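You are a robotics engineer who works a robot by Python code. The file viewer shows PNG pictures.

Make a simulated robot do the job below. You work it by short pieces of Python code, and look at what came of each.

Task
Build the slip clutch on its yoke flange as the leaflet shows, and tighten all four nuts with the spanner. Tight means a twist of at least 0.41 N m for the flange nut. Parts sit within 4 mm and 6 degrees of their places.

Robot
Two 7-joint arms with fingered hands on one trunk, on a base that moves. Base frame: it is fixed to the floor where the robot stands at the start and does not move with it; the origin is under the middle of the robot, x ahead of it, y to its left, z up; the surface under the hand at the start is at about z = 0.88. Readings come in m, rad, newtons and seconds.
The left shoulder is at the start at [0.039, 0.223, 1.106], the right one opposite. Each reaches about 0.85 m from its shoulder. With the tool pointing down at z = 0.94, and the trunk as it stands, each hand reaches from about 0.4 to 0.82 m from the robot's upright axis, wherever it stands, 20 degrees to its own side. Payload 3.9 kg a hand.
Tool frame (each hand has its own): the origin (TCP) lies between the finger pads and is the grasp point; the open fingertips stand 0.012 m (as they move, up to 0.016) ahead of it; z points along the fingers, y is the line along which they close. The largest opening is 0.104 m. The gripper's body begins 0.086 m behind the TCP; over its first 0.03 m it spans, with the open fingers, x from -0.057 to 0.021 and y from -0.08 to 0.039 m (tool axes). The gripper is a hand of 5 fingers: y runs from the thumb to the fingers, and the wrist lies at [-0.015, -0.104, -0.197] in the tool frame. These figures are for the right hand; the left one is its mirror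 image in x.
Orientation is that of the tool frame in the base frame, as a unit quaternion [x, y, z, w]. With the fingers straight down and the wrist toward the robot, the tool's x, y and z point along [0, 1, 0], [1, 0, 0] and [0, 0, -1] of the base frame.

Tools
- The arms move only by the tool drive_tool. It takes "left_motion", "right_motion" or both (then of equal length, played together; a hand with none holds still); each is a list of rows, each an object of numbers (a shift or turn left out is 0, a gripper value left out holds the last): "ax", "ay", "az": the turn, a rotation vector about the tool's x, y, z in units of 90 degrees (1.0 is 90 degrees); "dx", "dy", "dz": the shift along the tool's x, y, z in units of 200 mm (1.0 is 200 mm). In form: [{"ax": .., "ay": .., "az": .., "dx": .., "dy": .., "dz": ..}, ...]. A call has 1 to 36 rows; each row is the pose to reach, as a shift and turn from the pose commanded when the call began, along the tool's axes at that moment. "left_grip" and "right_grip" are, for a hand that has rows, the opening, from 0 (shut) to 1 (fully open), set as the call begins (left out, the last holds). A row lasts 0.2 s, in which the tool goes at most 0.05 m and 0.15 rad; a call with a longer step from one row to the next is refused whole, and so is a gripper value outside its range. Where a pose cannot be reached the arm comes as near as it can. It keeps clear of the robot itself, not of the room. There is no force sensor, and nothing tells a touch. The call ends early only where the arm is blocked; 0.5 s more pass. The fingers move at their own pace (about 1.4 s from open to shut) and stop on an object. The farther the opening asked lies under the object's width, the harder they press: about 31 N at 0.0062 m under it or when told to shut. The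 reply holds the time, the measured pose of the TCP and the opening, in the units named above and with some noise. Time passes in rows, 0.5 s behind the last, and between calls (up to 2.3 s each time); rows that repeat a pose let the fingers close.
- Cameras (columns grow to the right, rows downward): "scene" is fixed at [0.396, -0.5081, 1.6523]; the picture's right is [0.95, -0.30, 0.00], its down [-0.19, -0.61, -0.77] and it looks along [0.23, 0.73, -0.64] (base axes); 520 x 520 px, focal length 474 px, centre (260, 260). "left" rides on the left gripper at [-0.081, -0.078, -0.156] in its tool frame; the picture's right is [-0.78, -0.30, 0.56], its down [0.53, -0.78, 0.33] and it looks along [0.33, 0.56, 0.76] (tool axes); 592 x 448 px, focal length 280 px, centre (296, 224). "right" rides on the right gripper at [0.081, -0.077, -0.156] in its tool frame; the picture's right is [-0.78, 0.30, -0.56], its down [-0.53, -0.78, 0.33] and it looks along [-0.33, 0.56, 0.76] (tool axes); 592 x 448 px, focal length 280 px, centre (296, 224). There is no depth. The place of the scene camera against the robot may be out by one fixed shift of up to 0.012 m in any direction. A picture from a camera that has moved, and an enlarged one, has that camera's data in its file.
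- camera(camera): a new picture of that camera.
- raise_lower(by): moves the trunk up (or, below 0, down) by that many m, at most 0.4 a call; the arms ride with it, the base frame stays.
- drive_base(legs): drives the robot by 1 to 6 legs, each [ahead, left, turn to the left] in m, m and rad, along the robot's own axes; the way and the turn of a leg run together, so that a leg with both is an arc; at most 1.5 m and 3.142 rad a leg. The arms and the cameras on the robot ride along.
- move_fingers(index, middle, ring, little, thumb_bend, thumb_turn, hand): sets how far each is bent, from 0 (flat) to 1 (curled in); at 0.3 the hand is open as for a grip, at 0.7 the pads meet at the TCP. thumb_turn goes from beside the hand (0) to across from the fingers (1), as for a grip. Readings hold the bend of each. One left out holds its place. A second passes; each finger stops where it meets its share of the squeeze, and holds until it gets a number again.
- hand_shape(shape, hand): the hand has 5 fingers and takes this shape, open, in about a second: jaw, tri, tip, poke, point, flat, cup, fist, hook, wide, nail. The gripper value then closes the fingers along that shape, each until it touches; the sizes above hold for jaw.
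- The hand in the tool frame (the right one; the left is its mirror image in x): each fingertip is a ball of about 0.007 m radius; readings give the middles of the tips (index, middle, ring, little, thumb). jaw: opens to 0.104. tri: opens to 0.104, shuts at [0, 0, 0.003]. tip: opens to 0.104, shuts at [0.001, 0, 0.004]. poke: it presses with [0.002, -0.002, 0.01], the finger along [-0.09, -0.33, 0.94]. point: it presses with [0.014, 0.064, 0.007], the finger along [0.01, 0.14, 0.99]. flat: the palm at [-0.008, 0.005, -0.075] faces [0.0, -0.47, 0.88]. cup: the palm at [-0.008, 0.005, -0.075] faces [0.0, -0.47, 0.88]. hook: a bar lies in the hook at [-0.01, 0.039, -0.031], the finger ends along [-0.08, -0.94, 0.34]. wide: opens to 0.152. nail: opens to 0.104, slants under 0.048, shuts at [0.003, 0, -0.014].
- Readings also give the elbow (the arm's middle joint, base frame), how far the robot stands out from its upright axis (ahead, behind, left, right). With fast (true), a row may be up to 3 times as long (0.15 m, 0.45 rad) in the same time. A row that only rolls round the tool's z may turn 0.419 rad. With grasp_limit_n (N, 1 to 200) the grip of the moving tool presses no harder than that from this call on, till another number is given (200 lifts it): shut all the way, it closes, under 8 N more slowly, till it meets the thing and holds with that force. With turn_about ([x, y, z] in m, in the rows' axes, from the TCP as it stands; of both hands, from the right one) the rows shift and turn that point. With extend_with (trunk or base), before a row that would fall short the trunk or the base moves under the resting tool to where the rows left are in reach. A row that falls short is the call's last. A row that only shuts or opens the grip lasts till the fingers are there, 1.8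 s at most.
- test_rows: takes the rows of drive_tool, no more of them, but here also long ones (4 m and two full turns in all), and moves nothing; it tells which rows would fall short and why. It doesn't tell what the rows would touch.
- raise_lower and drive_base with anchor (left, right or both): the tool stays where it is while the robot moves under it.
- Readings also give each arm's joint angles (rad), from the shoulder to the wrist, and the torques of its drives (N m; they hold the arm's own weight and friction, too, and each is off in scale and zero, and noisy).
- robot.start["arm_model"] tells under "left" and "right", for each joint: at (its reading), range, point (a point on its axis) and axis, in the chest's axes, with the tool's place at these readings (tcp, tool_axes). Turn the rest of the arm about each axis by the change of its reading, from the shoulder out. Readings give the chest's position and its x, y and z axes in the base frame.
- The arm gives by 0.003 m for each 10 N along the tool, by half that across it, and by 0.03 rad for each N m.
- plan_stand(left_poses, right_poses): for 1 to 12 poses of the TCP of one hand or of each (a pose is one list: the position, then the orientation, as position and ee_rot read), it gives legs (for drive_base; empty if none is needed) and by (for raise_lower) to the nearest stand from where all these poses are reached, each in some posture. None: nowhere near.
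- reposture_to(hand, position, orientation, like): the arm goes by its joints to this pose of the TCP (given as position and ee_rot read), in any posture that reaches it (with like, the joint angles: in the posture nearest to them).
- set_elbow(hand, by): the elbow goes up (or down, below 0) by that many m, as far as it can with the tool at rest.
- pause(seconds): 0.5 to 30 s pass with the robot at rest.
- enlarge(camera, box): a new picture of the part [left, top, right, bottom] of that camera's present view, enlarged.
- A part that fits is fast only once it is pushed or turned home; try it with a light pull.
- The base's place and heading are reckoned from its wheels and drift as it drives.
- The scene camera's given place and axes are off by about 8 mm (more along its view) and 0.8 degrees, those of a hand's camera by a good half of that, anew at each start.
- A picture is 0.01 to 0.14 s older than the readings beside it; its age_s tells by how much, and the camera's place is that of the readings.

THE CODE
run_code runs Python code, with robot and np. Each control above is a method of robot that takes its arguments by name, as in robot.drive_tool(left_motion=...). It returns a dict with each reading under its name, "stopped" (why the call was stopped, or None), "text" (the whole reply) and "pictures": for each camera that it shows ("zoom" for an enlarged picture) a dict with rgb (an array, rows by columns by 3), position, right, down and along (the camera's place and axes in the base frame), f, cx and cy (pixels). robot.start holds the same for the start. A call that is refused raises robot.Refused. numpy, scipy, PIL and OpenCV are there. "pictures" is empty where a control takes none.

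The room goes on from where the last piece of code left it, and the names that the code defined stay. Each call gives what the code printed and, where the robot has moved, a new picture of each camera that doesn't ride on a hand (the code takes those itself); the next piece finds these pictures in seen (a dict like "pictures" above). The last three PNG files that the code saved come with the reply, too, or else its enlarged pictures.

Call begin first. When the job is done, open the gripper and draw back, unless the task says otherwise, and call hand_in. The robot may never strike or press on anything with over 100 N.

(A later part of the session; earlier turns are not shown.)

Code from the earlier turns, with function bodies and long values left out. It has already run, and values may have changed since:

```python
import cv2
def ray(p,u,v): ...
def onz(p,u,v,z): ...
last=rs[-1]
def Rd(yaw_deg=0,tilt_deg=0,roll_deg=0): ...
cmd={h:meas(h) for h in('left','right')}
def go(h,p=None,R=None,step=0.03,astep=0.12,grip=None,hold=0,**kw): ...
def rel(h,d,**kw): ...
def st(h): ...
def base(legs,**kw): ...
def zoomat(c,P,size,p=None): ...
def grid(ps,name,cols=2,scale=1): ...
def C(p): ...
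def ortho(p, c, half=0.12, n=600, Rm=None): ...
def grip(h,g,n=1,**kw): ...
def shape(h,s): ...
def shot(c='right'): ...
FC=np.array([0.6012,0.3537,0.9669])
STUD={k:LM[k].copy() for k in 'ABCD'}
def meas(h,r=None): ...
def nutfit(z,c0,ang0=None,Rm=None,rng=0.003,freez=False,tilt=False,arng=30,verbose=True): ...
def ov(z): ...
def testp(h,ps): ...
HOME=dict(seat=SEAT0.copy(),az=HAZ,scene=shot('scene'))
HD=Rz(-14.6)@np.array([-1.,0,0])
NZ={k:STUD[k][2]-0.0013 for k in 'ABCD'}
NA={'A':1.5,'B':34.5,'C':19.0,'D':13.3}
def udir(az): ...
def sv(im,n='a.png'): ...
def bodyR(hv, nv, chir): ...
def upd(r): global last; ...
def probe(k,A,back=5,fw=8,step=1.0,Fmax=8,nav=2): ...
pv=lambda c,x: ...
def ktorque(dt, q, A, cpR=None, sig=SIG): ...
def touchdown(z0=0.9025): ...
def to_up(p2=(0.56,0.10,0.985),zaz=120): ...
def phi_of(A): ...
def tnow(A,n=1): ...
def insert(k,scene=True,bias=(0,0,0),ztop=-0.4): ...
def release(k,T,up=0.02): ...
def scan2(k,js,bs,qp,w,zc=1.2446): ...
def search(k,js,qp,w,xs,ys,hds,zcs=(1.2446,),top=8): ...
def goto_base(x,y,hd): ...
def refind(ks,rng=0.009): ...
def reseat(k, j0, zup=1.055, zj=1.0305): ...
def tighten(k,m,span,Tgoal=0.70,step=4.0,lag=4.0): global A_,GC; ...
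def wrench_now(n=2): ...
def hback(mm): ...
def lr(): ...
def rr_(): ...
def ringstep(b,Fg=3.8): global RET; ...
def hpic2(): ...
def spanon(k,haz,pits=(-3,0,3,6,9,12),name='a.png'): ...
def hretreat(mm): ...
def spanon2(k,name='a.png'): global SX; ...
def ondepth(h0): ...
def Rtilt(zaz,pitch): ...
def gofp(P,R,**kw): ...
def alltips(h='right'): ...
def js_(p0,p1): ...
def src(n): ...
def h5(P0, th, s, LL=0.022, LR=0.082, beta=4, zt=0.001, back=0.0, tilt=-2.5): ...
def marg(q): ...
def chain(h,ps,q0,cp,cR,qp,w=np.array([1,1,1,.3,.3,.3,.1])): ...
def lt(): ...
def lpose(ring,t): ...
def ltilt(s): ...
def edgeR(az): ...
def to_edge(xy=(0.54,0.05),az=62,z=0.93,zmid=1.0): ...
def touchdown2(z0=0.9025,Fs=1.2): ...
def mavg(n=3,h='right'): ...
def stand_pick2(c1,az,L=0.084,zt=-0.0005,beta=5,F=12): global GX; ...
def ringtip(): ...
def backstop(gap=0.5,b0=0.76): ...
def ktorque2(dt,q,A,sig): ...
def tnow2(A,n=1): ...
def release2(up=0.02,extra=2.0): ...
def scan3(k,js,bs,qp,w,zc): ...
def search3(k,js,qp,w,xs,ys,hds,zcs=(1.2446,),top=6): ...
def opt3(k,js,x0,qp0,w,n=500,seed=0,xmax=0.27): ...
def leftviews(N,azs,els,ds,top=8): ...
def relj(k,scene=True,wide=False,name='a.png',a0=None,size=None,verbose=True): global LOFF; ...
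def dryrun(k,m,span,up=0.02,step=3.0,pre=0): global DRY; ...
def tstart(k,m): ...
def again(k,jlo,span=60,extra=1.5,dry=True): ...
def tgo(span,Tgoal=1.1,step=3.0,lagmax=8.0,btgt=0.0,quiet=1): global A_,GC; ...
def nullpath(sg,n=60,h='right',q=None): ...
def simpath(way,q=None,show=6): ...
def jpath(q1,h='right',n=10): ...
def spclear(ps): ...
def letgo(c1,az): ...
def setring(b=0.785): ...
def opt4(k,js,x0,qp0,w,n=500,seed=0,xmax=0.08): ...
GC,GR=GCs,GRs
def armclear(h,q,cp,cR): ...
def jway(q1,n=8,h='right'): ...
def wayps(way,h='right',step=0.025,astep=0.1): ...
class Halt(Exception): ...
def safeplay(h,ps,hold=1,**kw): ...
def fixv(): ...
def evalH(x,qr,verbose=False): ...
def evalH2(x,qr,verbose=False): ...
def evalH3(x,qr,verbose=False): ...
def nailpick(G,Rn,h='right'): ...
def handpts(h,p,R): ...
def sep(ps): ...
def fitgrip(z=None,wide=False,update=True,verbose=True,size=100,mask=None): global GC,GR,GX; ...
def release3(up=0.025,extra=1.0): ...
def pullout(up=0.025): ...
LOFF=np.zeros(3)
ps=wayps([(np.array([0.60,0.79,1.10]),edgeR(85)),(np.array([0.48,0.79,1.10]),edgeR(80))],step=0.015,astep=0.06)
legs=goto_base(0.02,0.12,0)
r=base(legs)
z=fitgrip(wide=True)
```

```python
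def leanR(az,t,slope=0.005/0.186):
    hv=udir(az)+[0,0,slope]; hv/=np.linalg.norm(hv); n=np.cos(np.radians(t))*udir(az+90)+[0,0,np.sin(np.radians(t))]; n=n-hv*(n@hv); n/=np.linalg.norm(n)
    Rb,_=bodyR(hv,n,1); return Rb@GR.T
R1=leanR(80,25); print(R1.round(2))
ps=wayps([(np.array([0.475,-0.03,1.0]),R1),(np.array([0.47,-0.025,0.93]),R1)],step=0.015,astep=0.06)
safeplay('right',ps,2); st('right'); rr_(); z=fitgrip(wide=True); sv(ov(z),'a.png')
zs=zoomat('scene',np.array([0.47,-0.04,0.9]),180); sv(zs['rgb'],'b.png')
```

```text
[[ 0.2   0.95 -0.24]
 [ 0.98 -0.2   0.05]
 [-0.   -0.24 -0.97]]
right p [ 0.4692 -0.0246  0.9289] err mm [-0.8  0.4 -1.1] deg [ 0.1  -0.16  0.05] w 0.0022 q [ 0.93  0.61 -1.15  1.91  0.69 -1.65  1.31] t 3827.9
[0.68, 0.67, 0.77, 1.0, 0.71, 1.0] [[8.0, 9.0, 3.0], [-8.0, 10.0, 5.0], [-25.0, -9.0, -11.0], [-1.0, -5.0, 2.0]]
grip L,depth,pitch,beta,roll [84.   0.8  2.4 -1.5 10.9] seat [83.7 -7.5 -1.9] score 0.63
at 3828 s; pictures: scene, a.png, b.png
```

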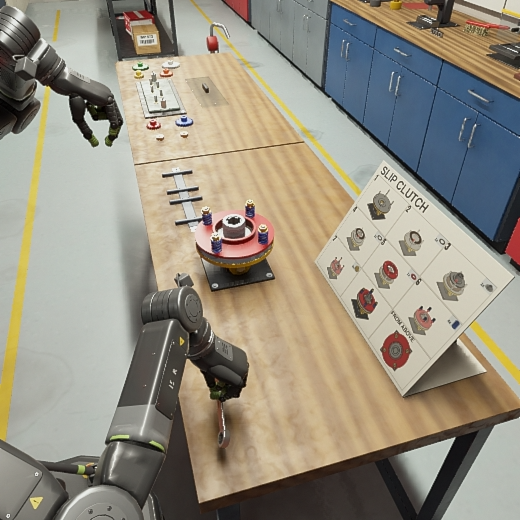

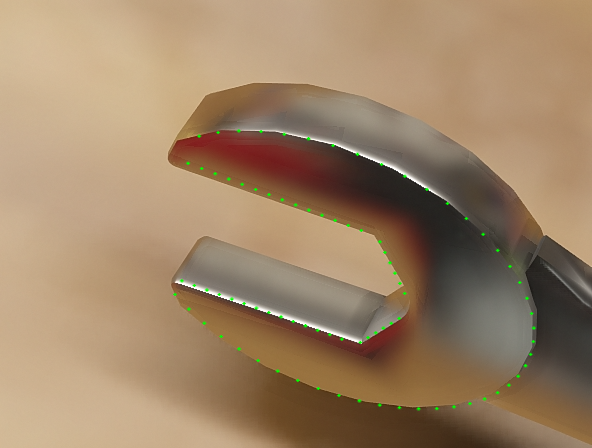

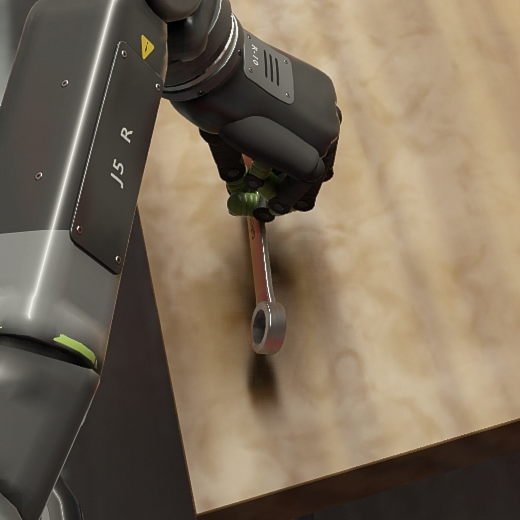

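```python
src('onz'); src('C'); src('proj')
p0=HOME['scene']; 
rh=onz(p0,(224.5,457),0.889) if 0 else None
def bp(p,uv,z):
    d=np.array(p['along'])+np.array(p['right'])*(uv[0]-p['cx'])/p['f']+np.array(p['down'])*(uv[1]-p['cy'])/p['f']; o=np.array(p['position']); return o+d*(z-o[2])/d[2]
rh=bp(p0,(224.5,457),0.889); hh=bp(p0,(219,372),0.889); print('home ring',rh.round(4),'head',hh.round(4),np.degrees(np.arctan2(*(hh-rh)[1::-1])))
p,R=meas('right'); ring=p+R@(GC+GR@(0.184*HD)); print('ring kin',ring.round(4),'head',(p+R@GC).round(4))
rn=bp(zs,(268,328),ring[2]); print('ring seen',rn.round(4))
print('bench corner',bp(zs,(196,515),0.882).round(4),bp(p0,(199.5,502),0.882).round(4))
```

```text
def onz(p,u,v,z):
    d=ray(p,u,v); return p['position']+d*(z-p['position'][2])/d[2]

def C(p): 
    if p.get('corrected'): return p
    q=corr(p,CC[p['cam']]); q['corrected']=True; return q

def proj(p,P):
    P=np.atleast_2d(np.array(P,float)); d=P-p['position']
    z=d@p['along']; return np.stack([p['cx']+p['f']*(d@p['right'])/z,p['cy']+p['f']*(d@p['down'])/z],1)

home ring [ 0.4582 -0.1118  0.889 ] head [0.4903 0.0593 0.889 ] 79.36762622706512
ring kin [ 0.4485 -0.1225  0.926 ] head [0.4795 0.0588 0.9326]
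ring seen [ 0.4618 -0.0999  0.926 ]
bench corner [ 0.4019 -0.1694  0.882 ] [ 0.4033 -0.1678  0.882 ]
at 3828 s; pictures: none, as the robot has not moved
```

```python
R1=leanR(79.5,25)
go('right',cmd['right'][0]+[-0.008,-0.009,-0.012],R1,step=0.006,hold=2)
touchdown2(0.9045); st('right')
zs=zoomat('scene',np.array([0.47,-0.04,0.9]),150); z=shot('right'); grid([zs['rgb'],z['rgb']],'a.png',2)
```

```text
0.9039 0.3 | 0.9033 0.2 | 0.9027 0.3 | 0.9021 -0.3 | 0.9015 0.1 | 0.9009 0.1 | 0.9003 0.3 | 0.8997 0.4 | 0.8991 0.0 | 0.8985 0.3 | 0.8979 0.6 | 0.8973 2.8 | 
[0.68, 0.67, 0.77, 1.0, 0.71, 1.0] [[8.0, 9.0, 3.0], [-8.0, 10.0, 5.0], [-25.0, -9.0, -11.0], [-1.0, -5.0, 2.0]]
right p [ 0.4603 -0.0338  0.8984] err mm [-1.7  0.2  1.1] deg [-0.18  0.09 -0.12] w 0.0022 q [ 0.87  0.63 -1.18  1.9   0.63 -1.6   1.33] t 3837.3
at 3837 s; pictures: scene, a.png
```

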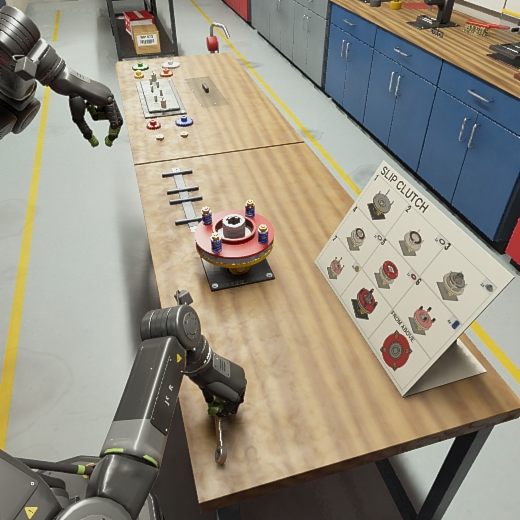

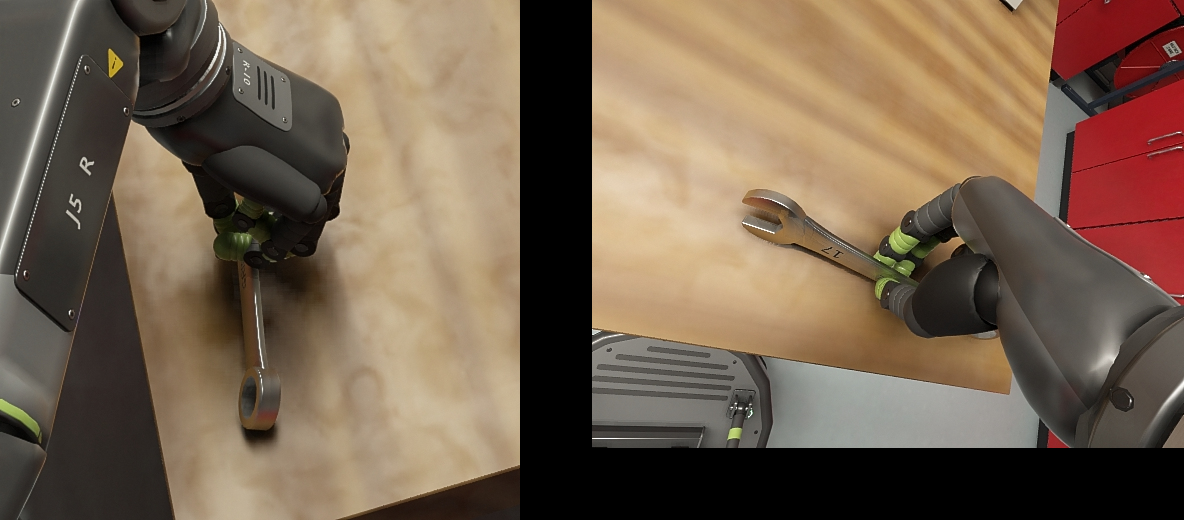

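```python
rel('right',[0,0,0.0022],hold=1)
grip('right',0.10,4); rr_(); st('right')
zs=zoomat('scene',np.array([0.47,-0.04,0.9]),110); z=zoomat('right',meas('right')[0]+0.03*udir(80),260); grid([zs['rgb'],z['rgb']],'a.png',2)
```

```text
[0.66, 0.66, 0.95, 0.96, 0.66, 1.0] [[8.0, 12.0, 4.0], [-9.0, 13.0, 3.0], [-26.0, -7.0, -54.0], [0.0, -13.0, 3.0]]
right p [ 0.4608 -0.0331  0.8988] err mm [-1.2  0.9 -0.7] deg [-0.18  0.09 -0.12] w 0.0108 q [ 0.87  0.63 -1.18  1.9   0.63 -1.61  1.33] t 3839.8
at 3840 s; pictures: scene, a.png
```

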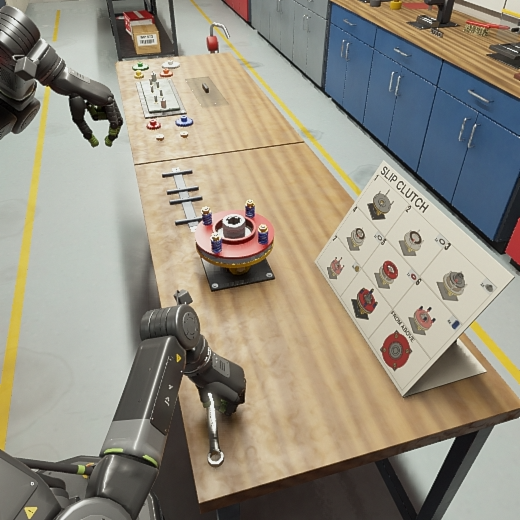

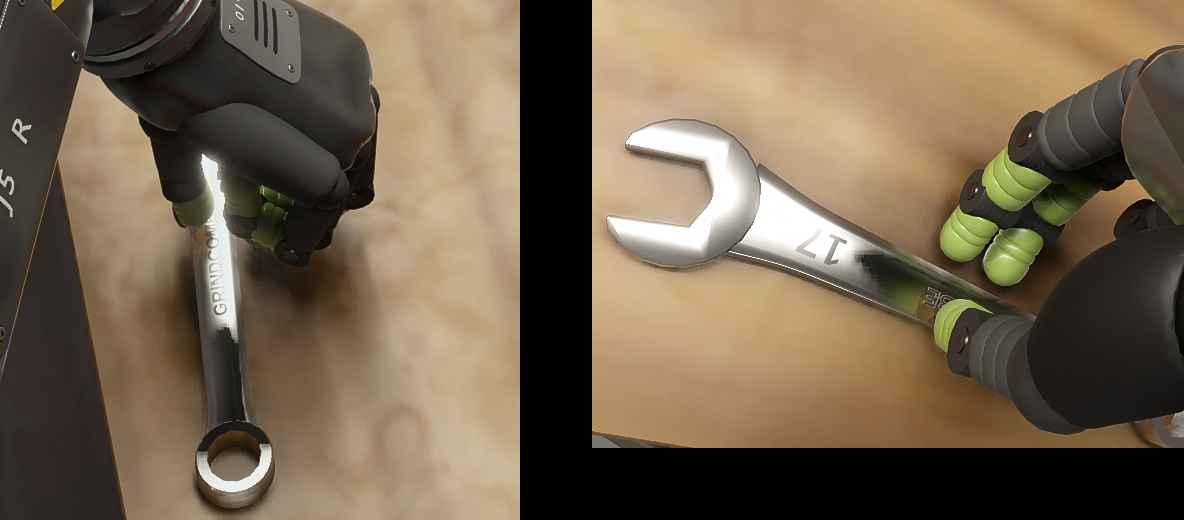

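```python
rel('right',[0,0,0.03],step=0.005,hold=1); grip('right',0.5,2)
go('right',np.array([0.47,-0.20,1.12]),Rd(-15),step=0.02,astep=0.08,hold=2); st('right')
s=shot('scene'); a=robot.start['pictures']['scene']['rgb']; b=s['rgb']
crop=lambda im: cv2.resize(im[340:510,170:290],None,fx=4,fy=4,interpolation=cv2.INTER_CUBIC)
sv(np.hstack([crop(a),crop(b),crop(((a.astype(int)+b)//2).astype(np.uint8))]),'a.png')
```

```text
right p [ 0.4703 -0.1973  1.1223] err mm [0.3 2.7 2.3] deg [ 0.21 -0.27  0.21] w 0.0511 q [ 1.11  1.12 -0.83  2.18  0.98 -1.69  1.1 ] t 3846.3
at 3846 s; pictures: scene, a.png
```

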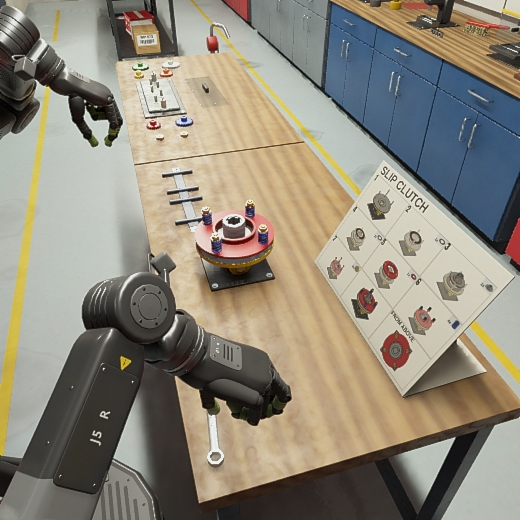

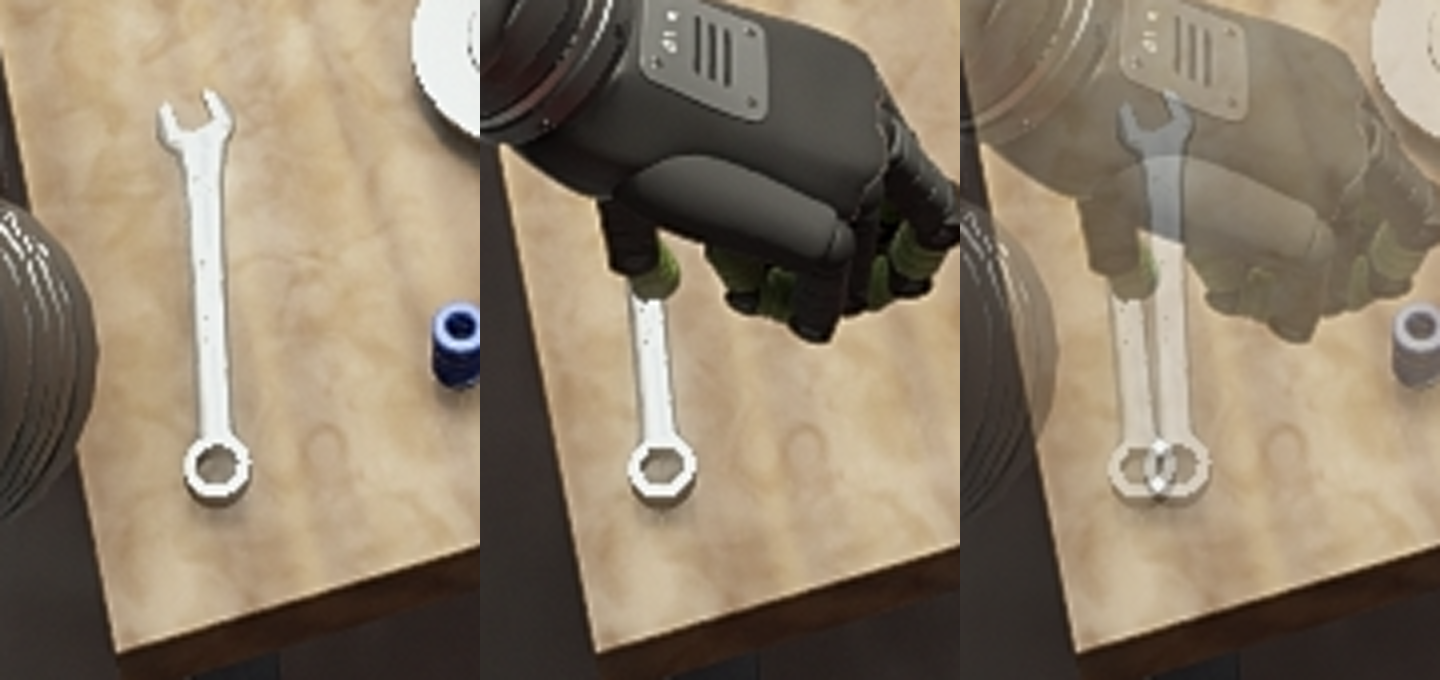

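```python
ps=wayps([(np.array([0.36,-0.33,1.14]),Rd(-35))],step=0.025,astep=0.08); safeplay('right',ps,1); st('right')
s=shot('scene'); b=s['rgb']
pa=bp(s,(215.5,457),0.889)
sv(np.hstack([crop(a),crop(b),crop(((a.astype(int)+b)//2).astype(np.uint8))]),'a.png')
z1=zoomat('scene',np.r_[FC[:2],0.975],110); z2=zoomat('left',np.r_[FC[:2],0.975],200)
grid([z1['rgb'],z2['rgb']],'b.png',2)
zl=upd(robot.enlarge(camera='scene',box=[310,155,520,365])) if 0 else robot.enlarge(camera='scene',box=[305,170,515,380])
sv(cv2.resize(zl['pictures']['zoom']['rgb'],None,fx=2,fy=2,interpolation=cv2.INTER_CUBIC),'c.png')
```

```text
right p [ 0.36   -0.3305  1.1378] err mm [-0.  -0.5 -2.2] deg [ 0.06 -0.36 -0.23] w 0.0511 q [ 1.03  1.76 -0.79  2.35  1.2  -1.47  1.27] t 3848.9
at 3849 s; pictures: scene, a.png, b.png, c.png
```

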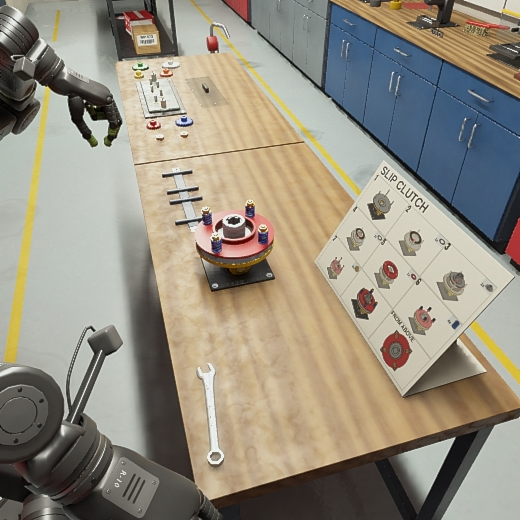

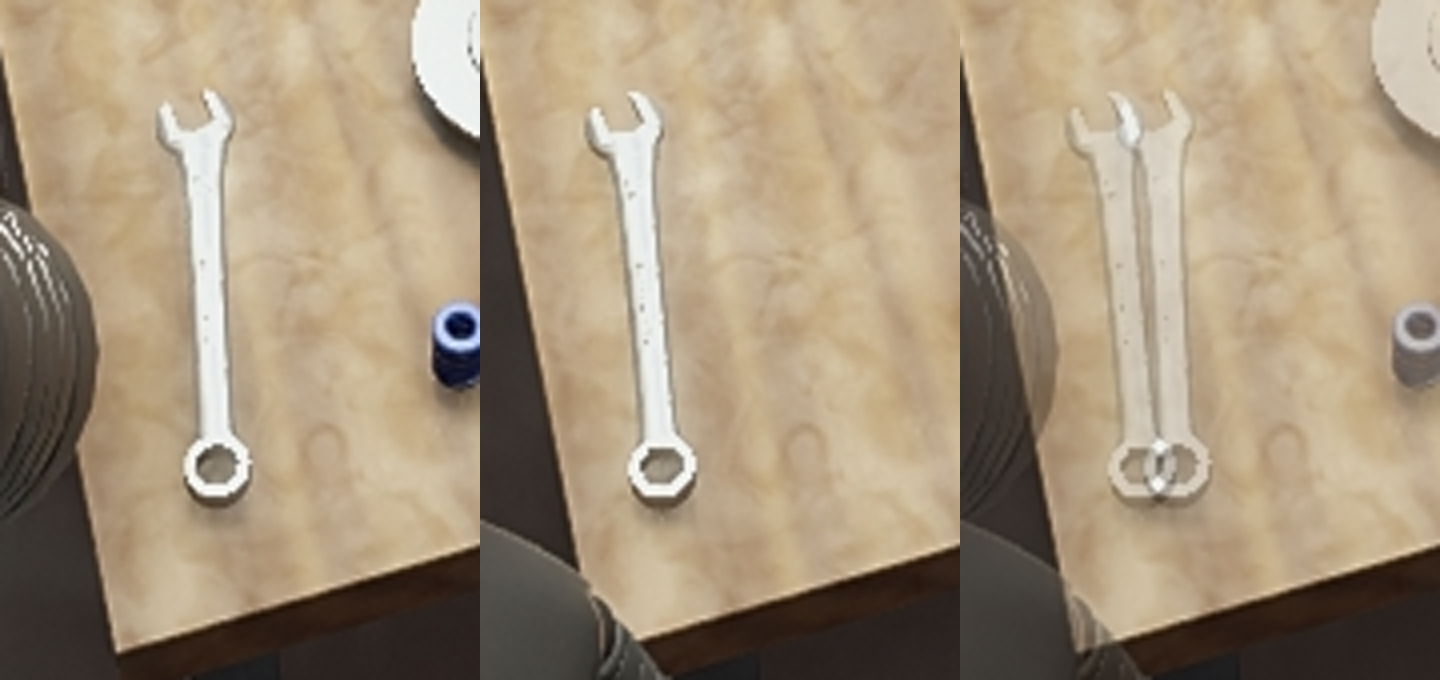

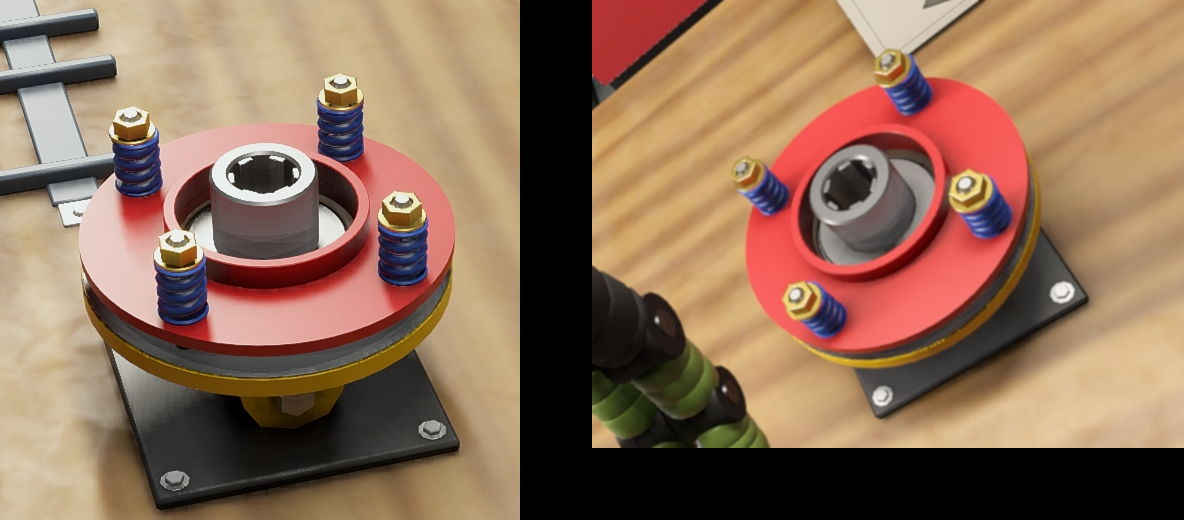

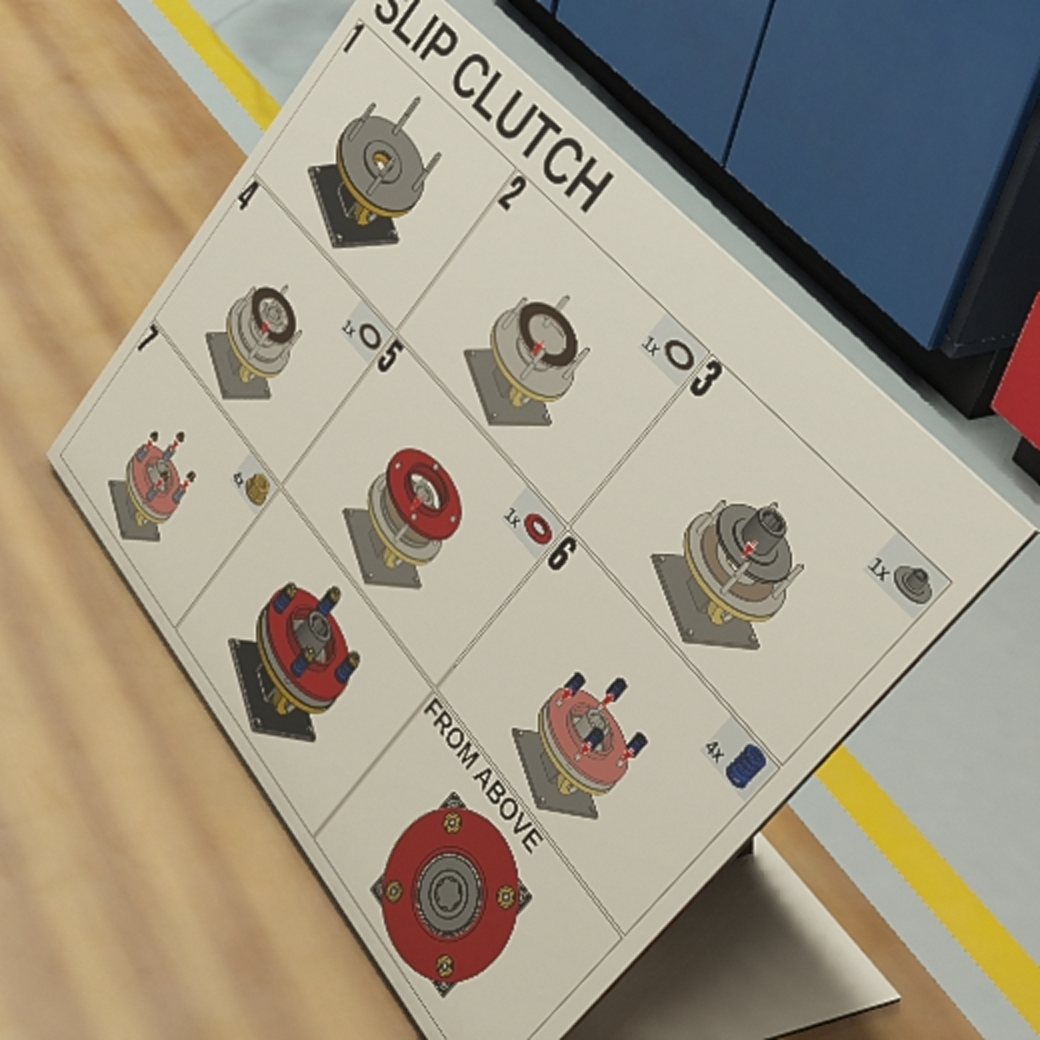

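```python
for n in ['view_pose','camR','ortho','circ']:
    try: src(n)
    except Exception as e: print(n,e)
Rv=Rd(15,15); print(Rv.round(2), (Rv@np.array([-0.33,0.56,0.76])).round(2))
Rv=Rd(15,-15); print(Rv.round(2), (Rv@np.array([-0.33,0.56,0.76])).round(2))
for t in (15,-15):
    Rv=Rd(15,t); pv_=np.r_[FC[:2],1.29]-Rv@np.array([0.081,-0.077,-0.156])
    ps=wayps([(np.array([0.5,-0.1,1.16]),Rd(0)),(pv_,Rv)],step=0.03,astep=0.1); print(t,pv_.round(3),testp('right',ps))
```

```text
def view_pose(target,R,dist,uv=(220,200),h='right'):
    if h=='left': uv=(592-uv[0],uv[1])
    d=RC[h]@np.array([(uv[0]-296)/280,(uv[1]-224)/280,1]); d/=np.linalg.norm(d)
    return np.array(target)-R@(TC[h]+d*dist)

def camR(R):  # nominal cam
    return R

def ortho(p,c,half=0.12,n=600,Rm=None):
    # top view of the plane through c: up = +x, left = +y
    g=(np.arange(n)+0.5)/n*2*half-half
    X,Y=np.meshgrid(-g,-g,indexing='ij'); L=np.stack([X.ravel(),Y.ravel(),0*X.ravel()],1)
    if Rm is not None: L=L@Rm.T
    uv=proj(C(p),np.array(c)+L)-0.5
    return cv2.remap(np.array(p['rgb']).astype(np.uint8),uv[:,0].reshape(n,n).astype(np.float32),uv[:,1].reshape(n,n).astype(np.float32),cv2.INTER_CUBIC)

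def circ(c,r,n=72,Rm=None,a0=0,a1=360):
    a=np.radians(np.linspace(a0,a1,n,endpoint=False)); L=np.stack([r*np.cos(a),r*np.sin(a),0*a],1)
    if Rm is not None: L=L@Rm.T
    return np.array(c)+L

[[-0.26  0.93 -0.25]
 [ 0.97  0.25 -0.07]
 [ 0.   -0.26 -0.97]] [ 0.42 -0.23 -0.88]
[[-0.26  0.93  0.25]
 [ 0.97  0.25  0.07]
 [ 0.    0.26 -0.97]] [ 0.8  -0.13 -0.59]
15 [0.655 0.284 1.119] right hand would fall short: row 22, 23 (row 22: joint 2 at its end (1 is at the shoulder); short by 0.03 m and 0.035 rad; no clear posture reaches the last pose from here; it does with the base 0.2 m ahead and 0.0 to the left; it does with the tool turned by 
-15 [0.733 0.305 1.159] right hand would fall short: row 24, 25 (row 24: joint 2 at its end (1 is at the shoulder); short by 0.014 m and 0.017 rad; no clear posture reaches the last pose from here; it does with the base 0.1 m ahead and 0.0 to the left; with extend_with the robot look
at 3849 s; pictures: scene
```

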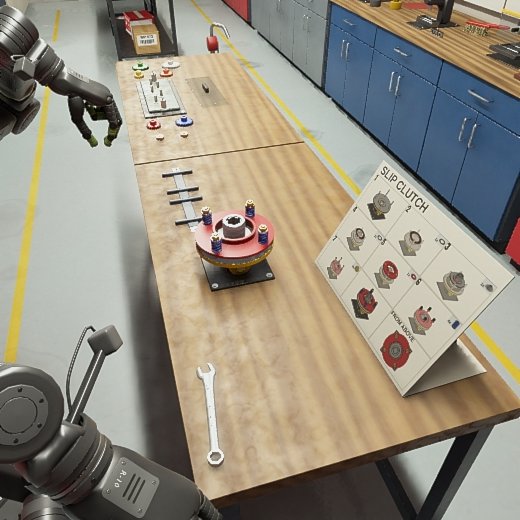

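```python
Rv=Rd(-15,12); pv_=np.r_[FC[:2]+[0,-0.015],1.30]-Rv@np.array([-0.081,-0.078,-0.156])
ps=wayps([(np.array([0.5,0.42,1.2]),Rd(-10,5)),(pv_,Rv)],'left',step=0.025,astep=0.1); print(pv_.round(3),testp('left',ps), min(p[2] for p,R in ps))
safeplay('left',ps,2); st('left')
z=zoomat('left',np.r_[FC[:2]+[0,-0.015],1.0],260); sv(cv2.resize(z['rgb'],None,fx=1.7,fy=1.7,interpolation=cv2.INTER_CUBIC),'a.png'); print(C(z)['position'])
```

```text
[0.665 0.406 1.131] every row is in reach 1.1311918624017412
left p [0.6652 0.4065 1.1308] err mm [ 0.7  0.9 -0.4] deg [-0.09  0.13 -0.03] w 0.0096 q [ 1.43  0.54 -0.88  0.91  1.09 -1.52 -0.04] t 3853.3
[0.603  0.335  1.3052]
at 3853 s; pictures: scene, a.png
```

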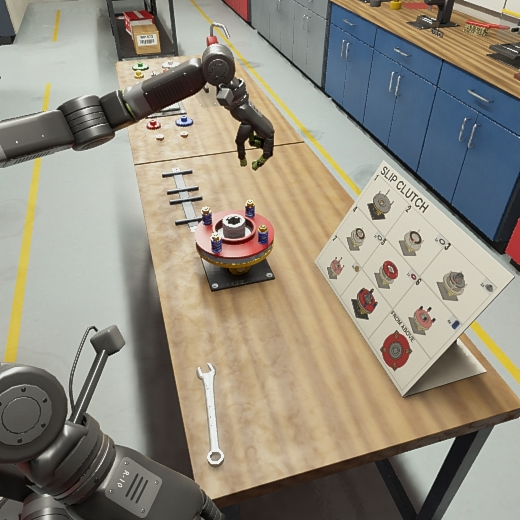

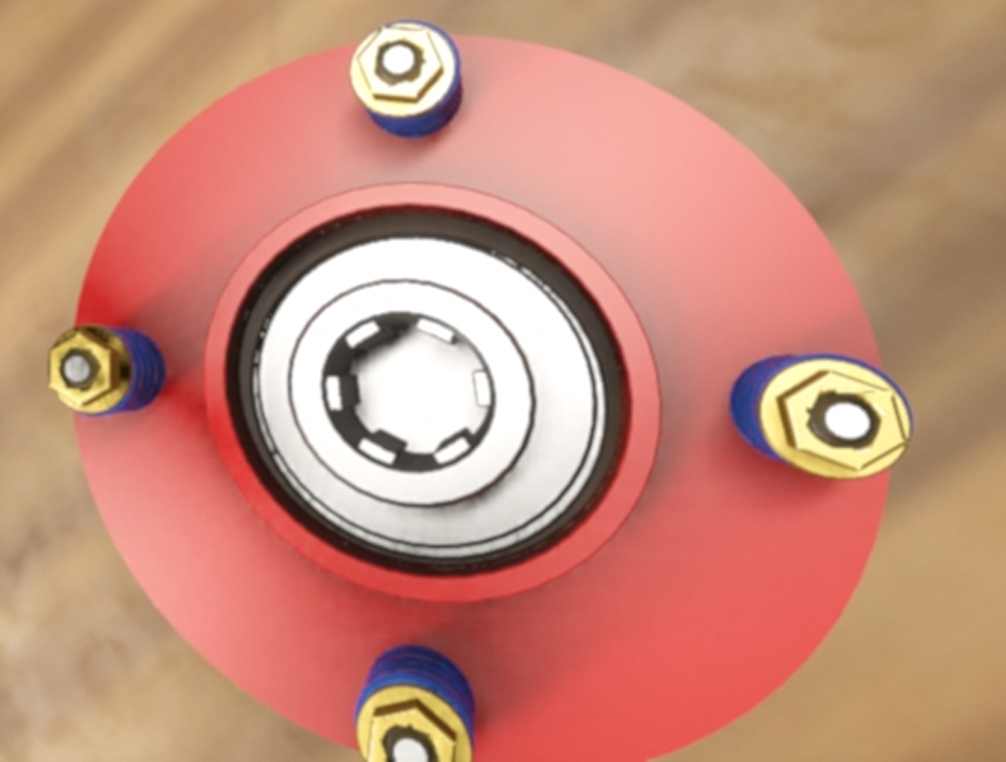

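```python
z=zoomat('left',np.r_[FC[:2]+[0,-0.015],1.0],340)
o=ortho(z,np.r_[FC[:2]+[0,-0.015],0.99],0.12,900); sv(o,'a.png')
ps=wayps([(np.array([0.5,0.44,1.2]),Rd(0,0)),(np.array([0.40,0.48,1.22]),Rd(15,0))],'left',step=0.025,astep=0.1); safeplay('left',ps,1)
shape('left','jaw'); grip('left',1.0,3); shape('right','jaw'); grip('right',1.0,3)
upd(robot.pause(seconds=3)); st('left'); st('right')
ims=[]
for k in 'ABCD':
    c0=np.r_[STUD[k][:2],NZ[k]]+LOFF; zz=zoomat('scene',c0,44); c,an,_=nutfit(zz,c0,NA[k],rng=0.0096,arng=15,verbose=False); print(k,'angle now',round(an%60,1),'after tightening',round(NA[k]%60,1)); ims.append(zz['rgb'])
grid(ims,'b.png',4,0.6)
s=shot('scene'); b=s['rgb']; sv(np.hstack([a,b]),'c.png')
```

```text
left p [0.4002 0.4804 1.2213] err mm [0.2 0.4 1.3] deg [ 0.18 -0.14 -0.05] w 0.0985 q [ 1.18  1.4  -0.57  2.17  1.32 -1.74  0.88] t 3863.9
right p [ 0.3601 -0.3306  1.1389] err mm [ 0.1 -0.6 -1.1] deg [ 0.06 -0.36 -0.23] w 0.1027 q [ 1.11  1.75 -0.87  2.36  1.18 -1.48  1.27] t 3863.9
A angle now 9.3 after tightening 6.8
B angle now 15.6 after tightening 15.9
C angle now 32.7 after tightening 32.4
D angle now 23.3 after tightening 22.6
at 3864 s; pictures: scene, a.png, b.png, c.png
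```

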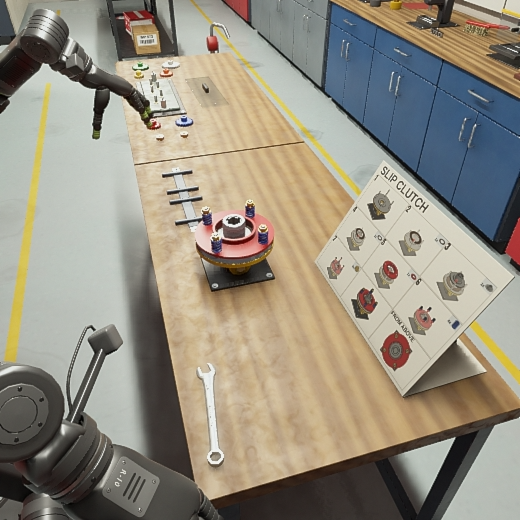

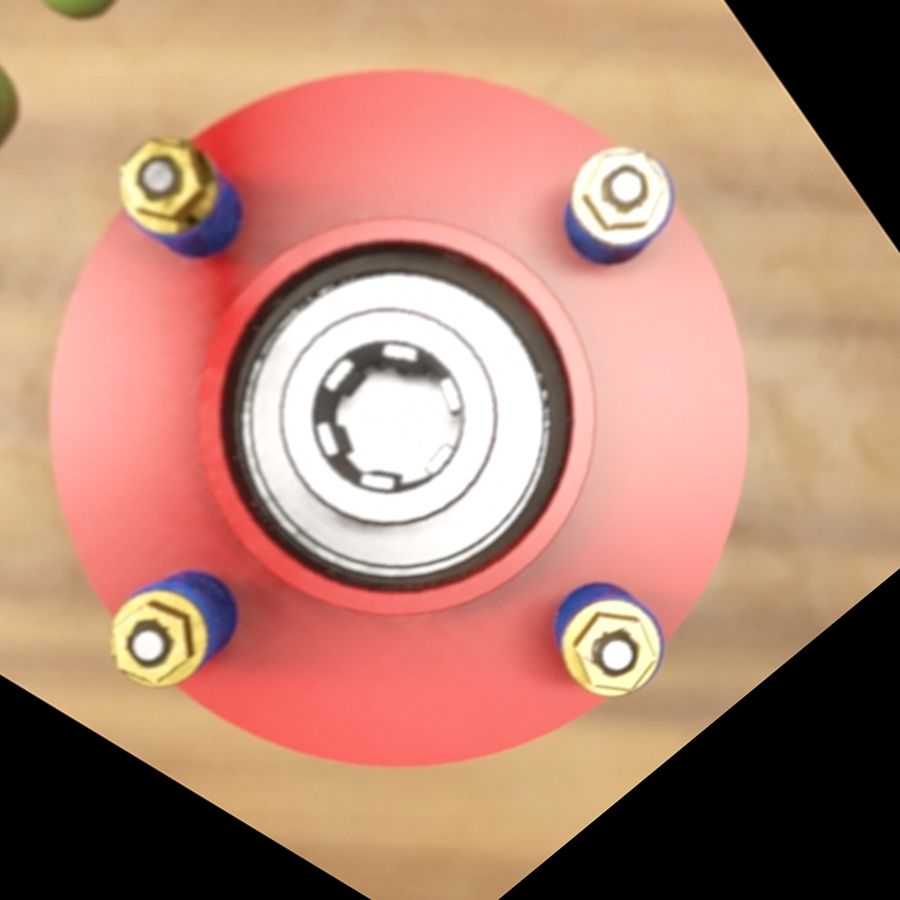

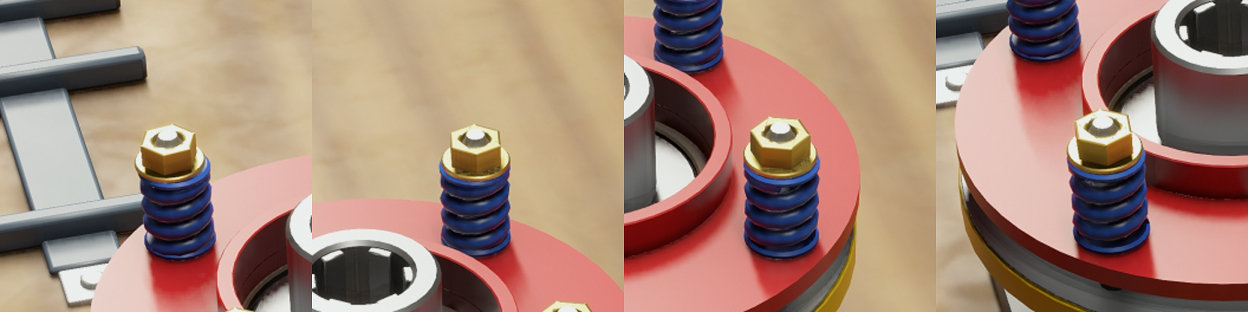

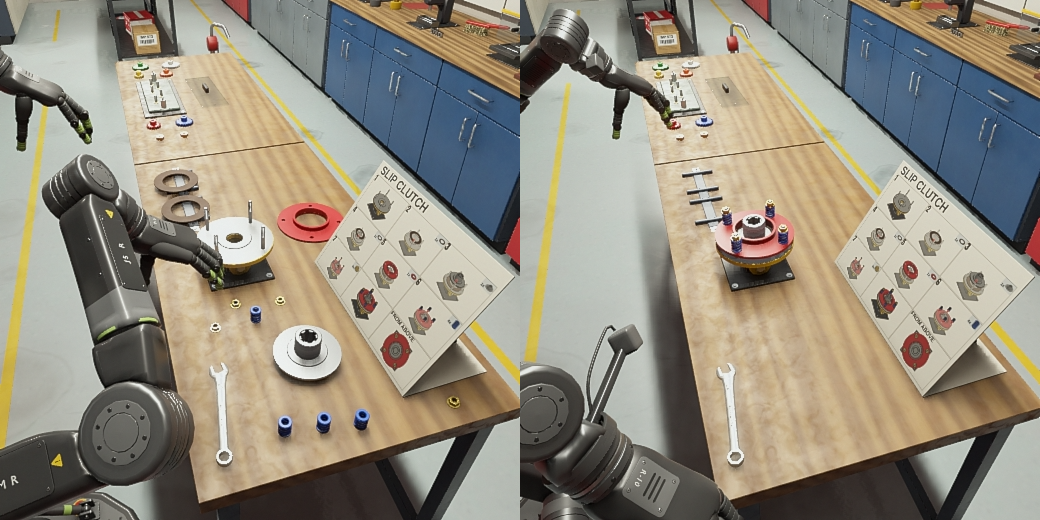

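```python
zl=robot.enlarge(camera='scene',box=[368,322,424,378])['pictures']['zoom']; zl['cam']='scene'
# rectify onto the leaflet's face
nrm=np.array([-1,0,0.58]); nrm/=np.linalg.norm(nrm); up=np.array([0.58,0,1]); up/=np.linalg.norm(up); left=np.array([0,1.,0])
pc=C(zl); d=ray(pc,260,260); P0=np.array([0.802,0,0.884]); c=pc['position']+d*((P0-pc['position'])@nrm)/(d@nrm); print(c)
o=ortho(zl,c,0.055,700,Rm=np.column_stack([up,left,nrm])); sv(np.hstack([o,cv2.resize(zl['rgb'],(700,700))]),'a.png')
```

```text
[ 0.824 -0.037  0.922]
at 3864 s; pictures: a.png
```

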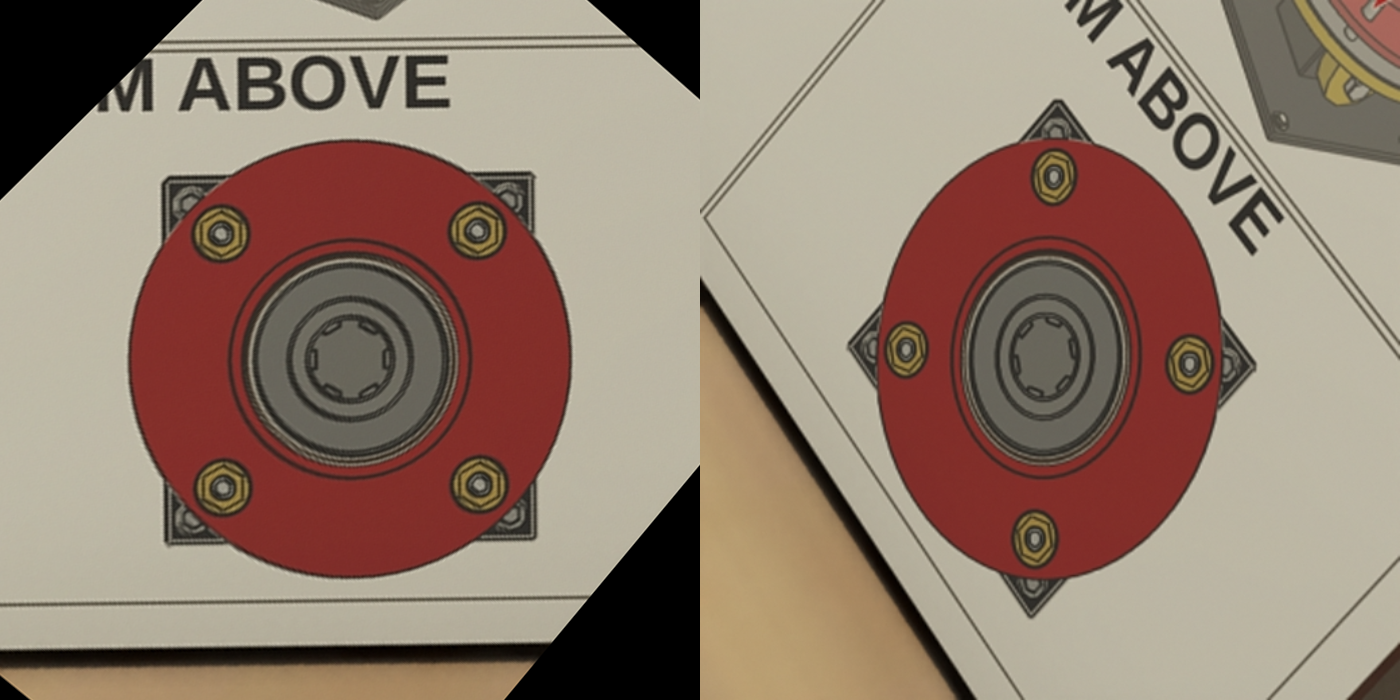

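Request:
hand_in()

```text
Handed in.
```

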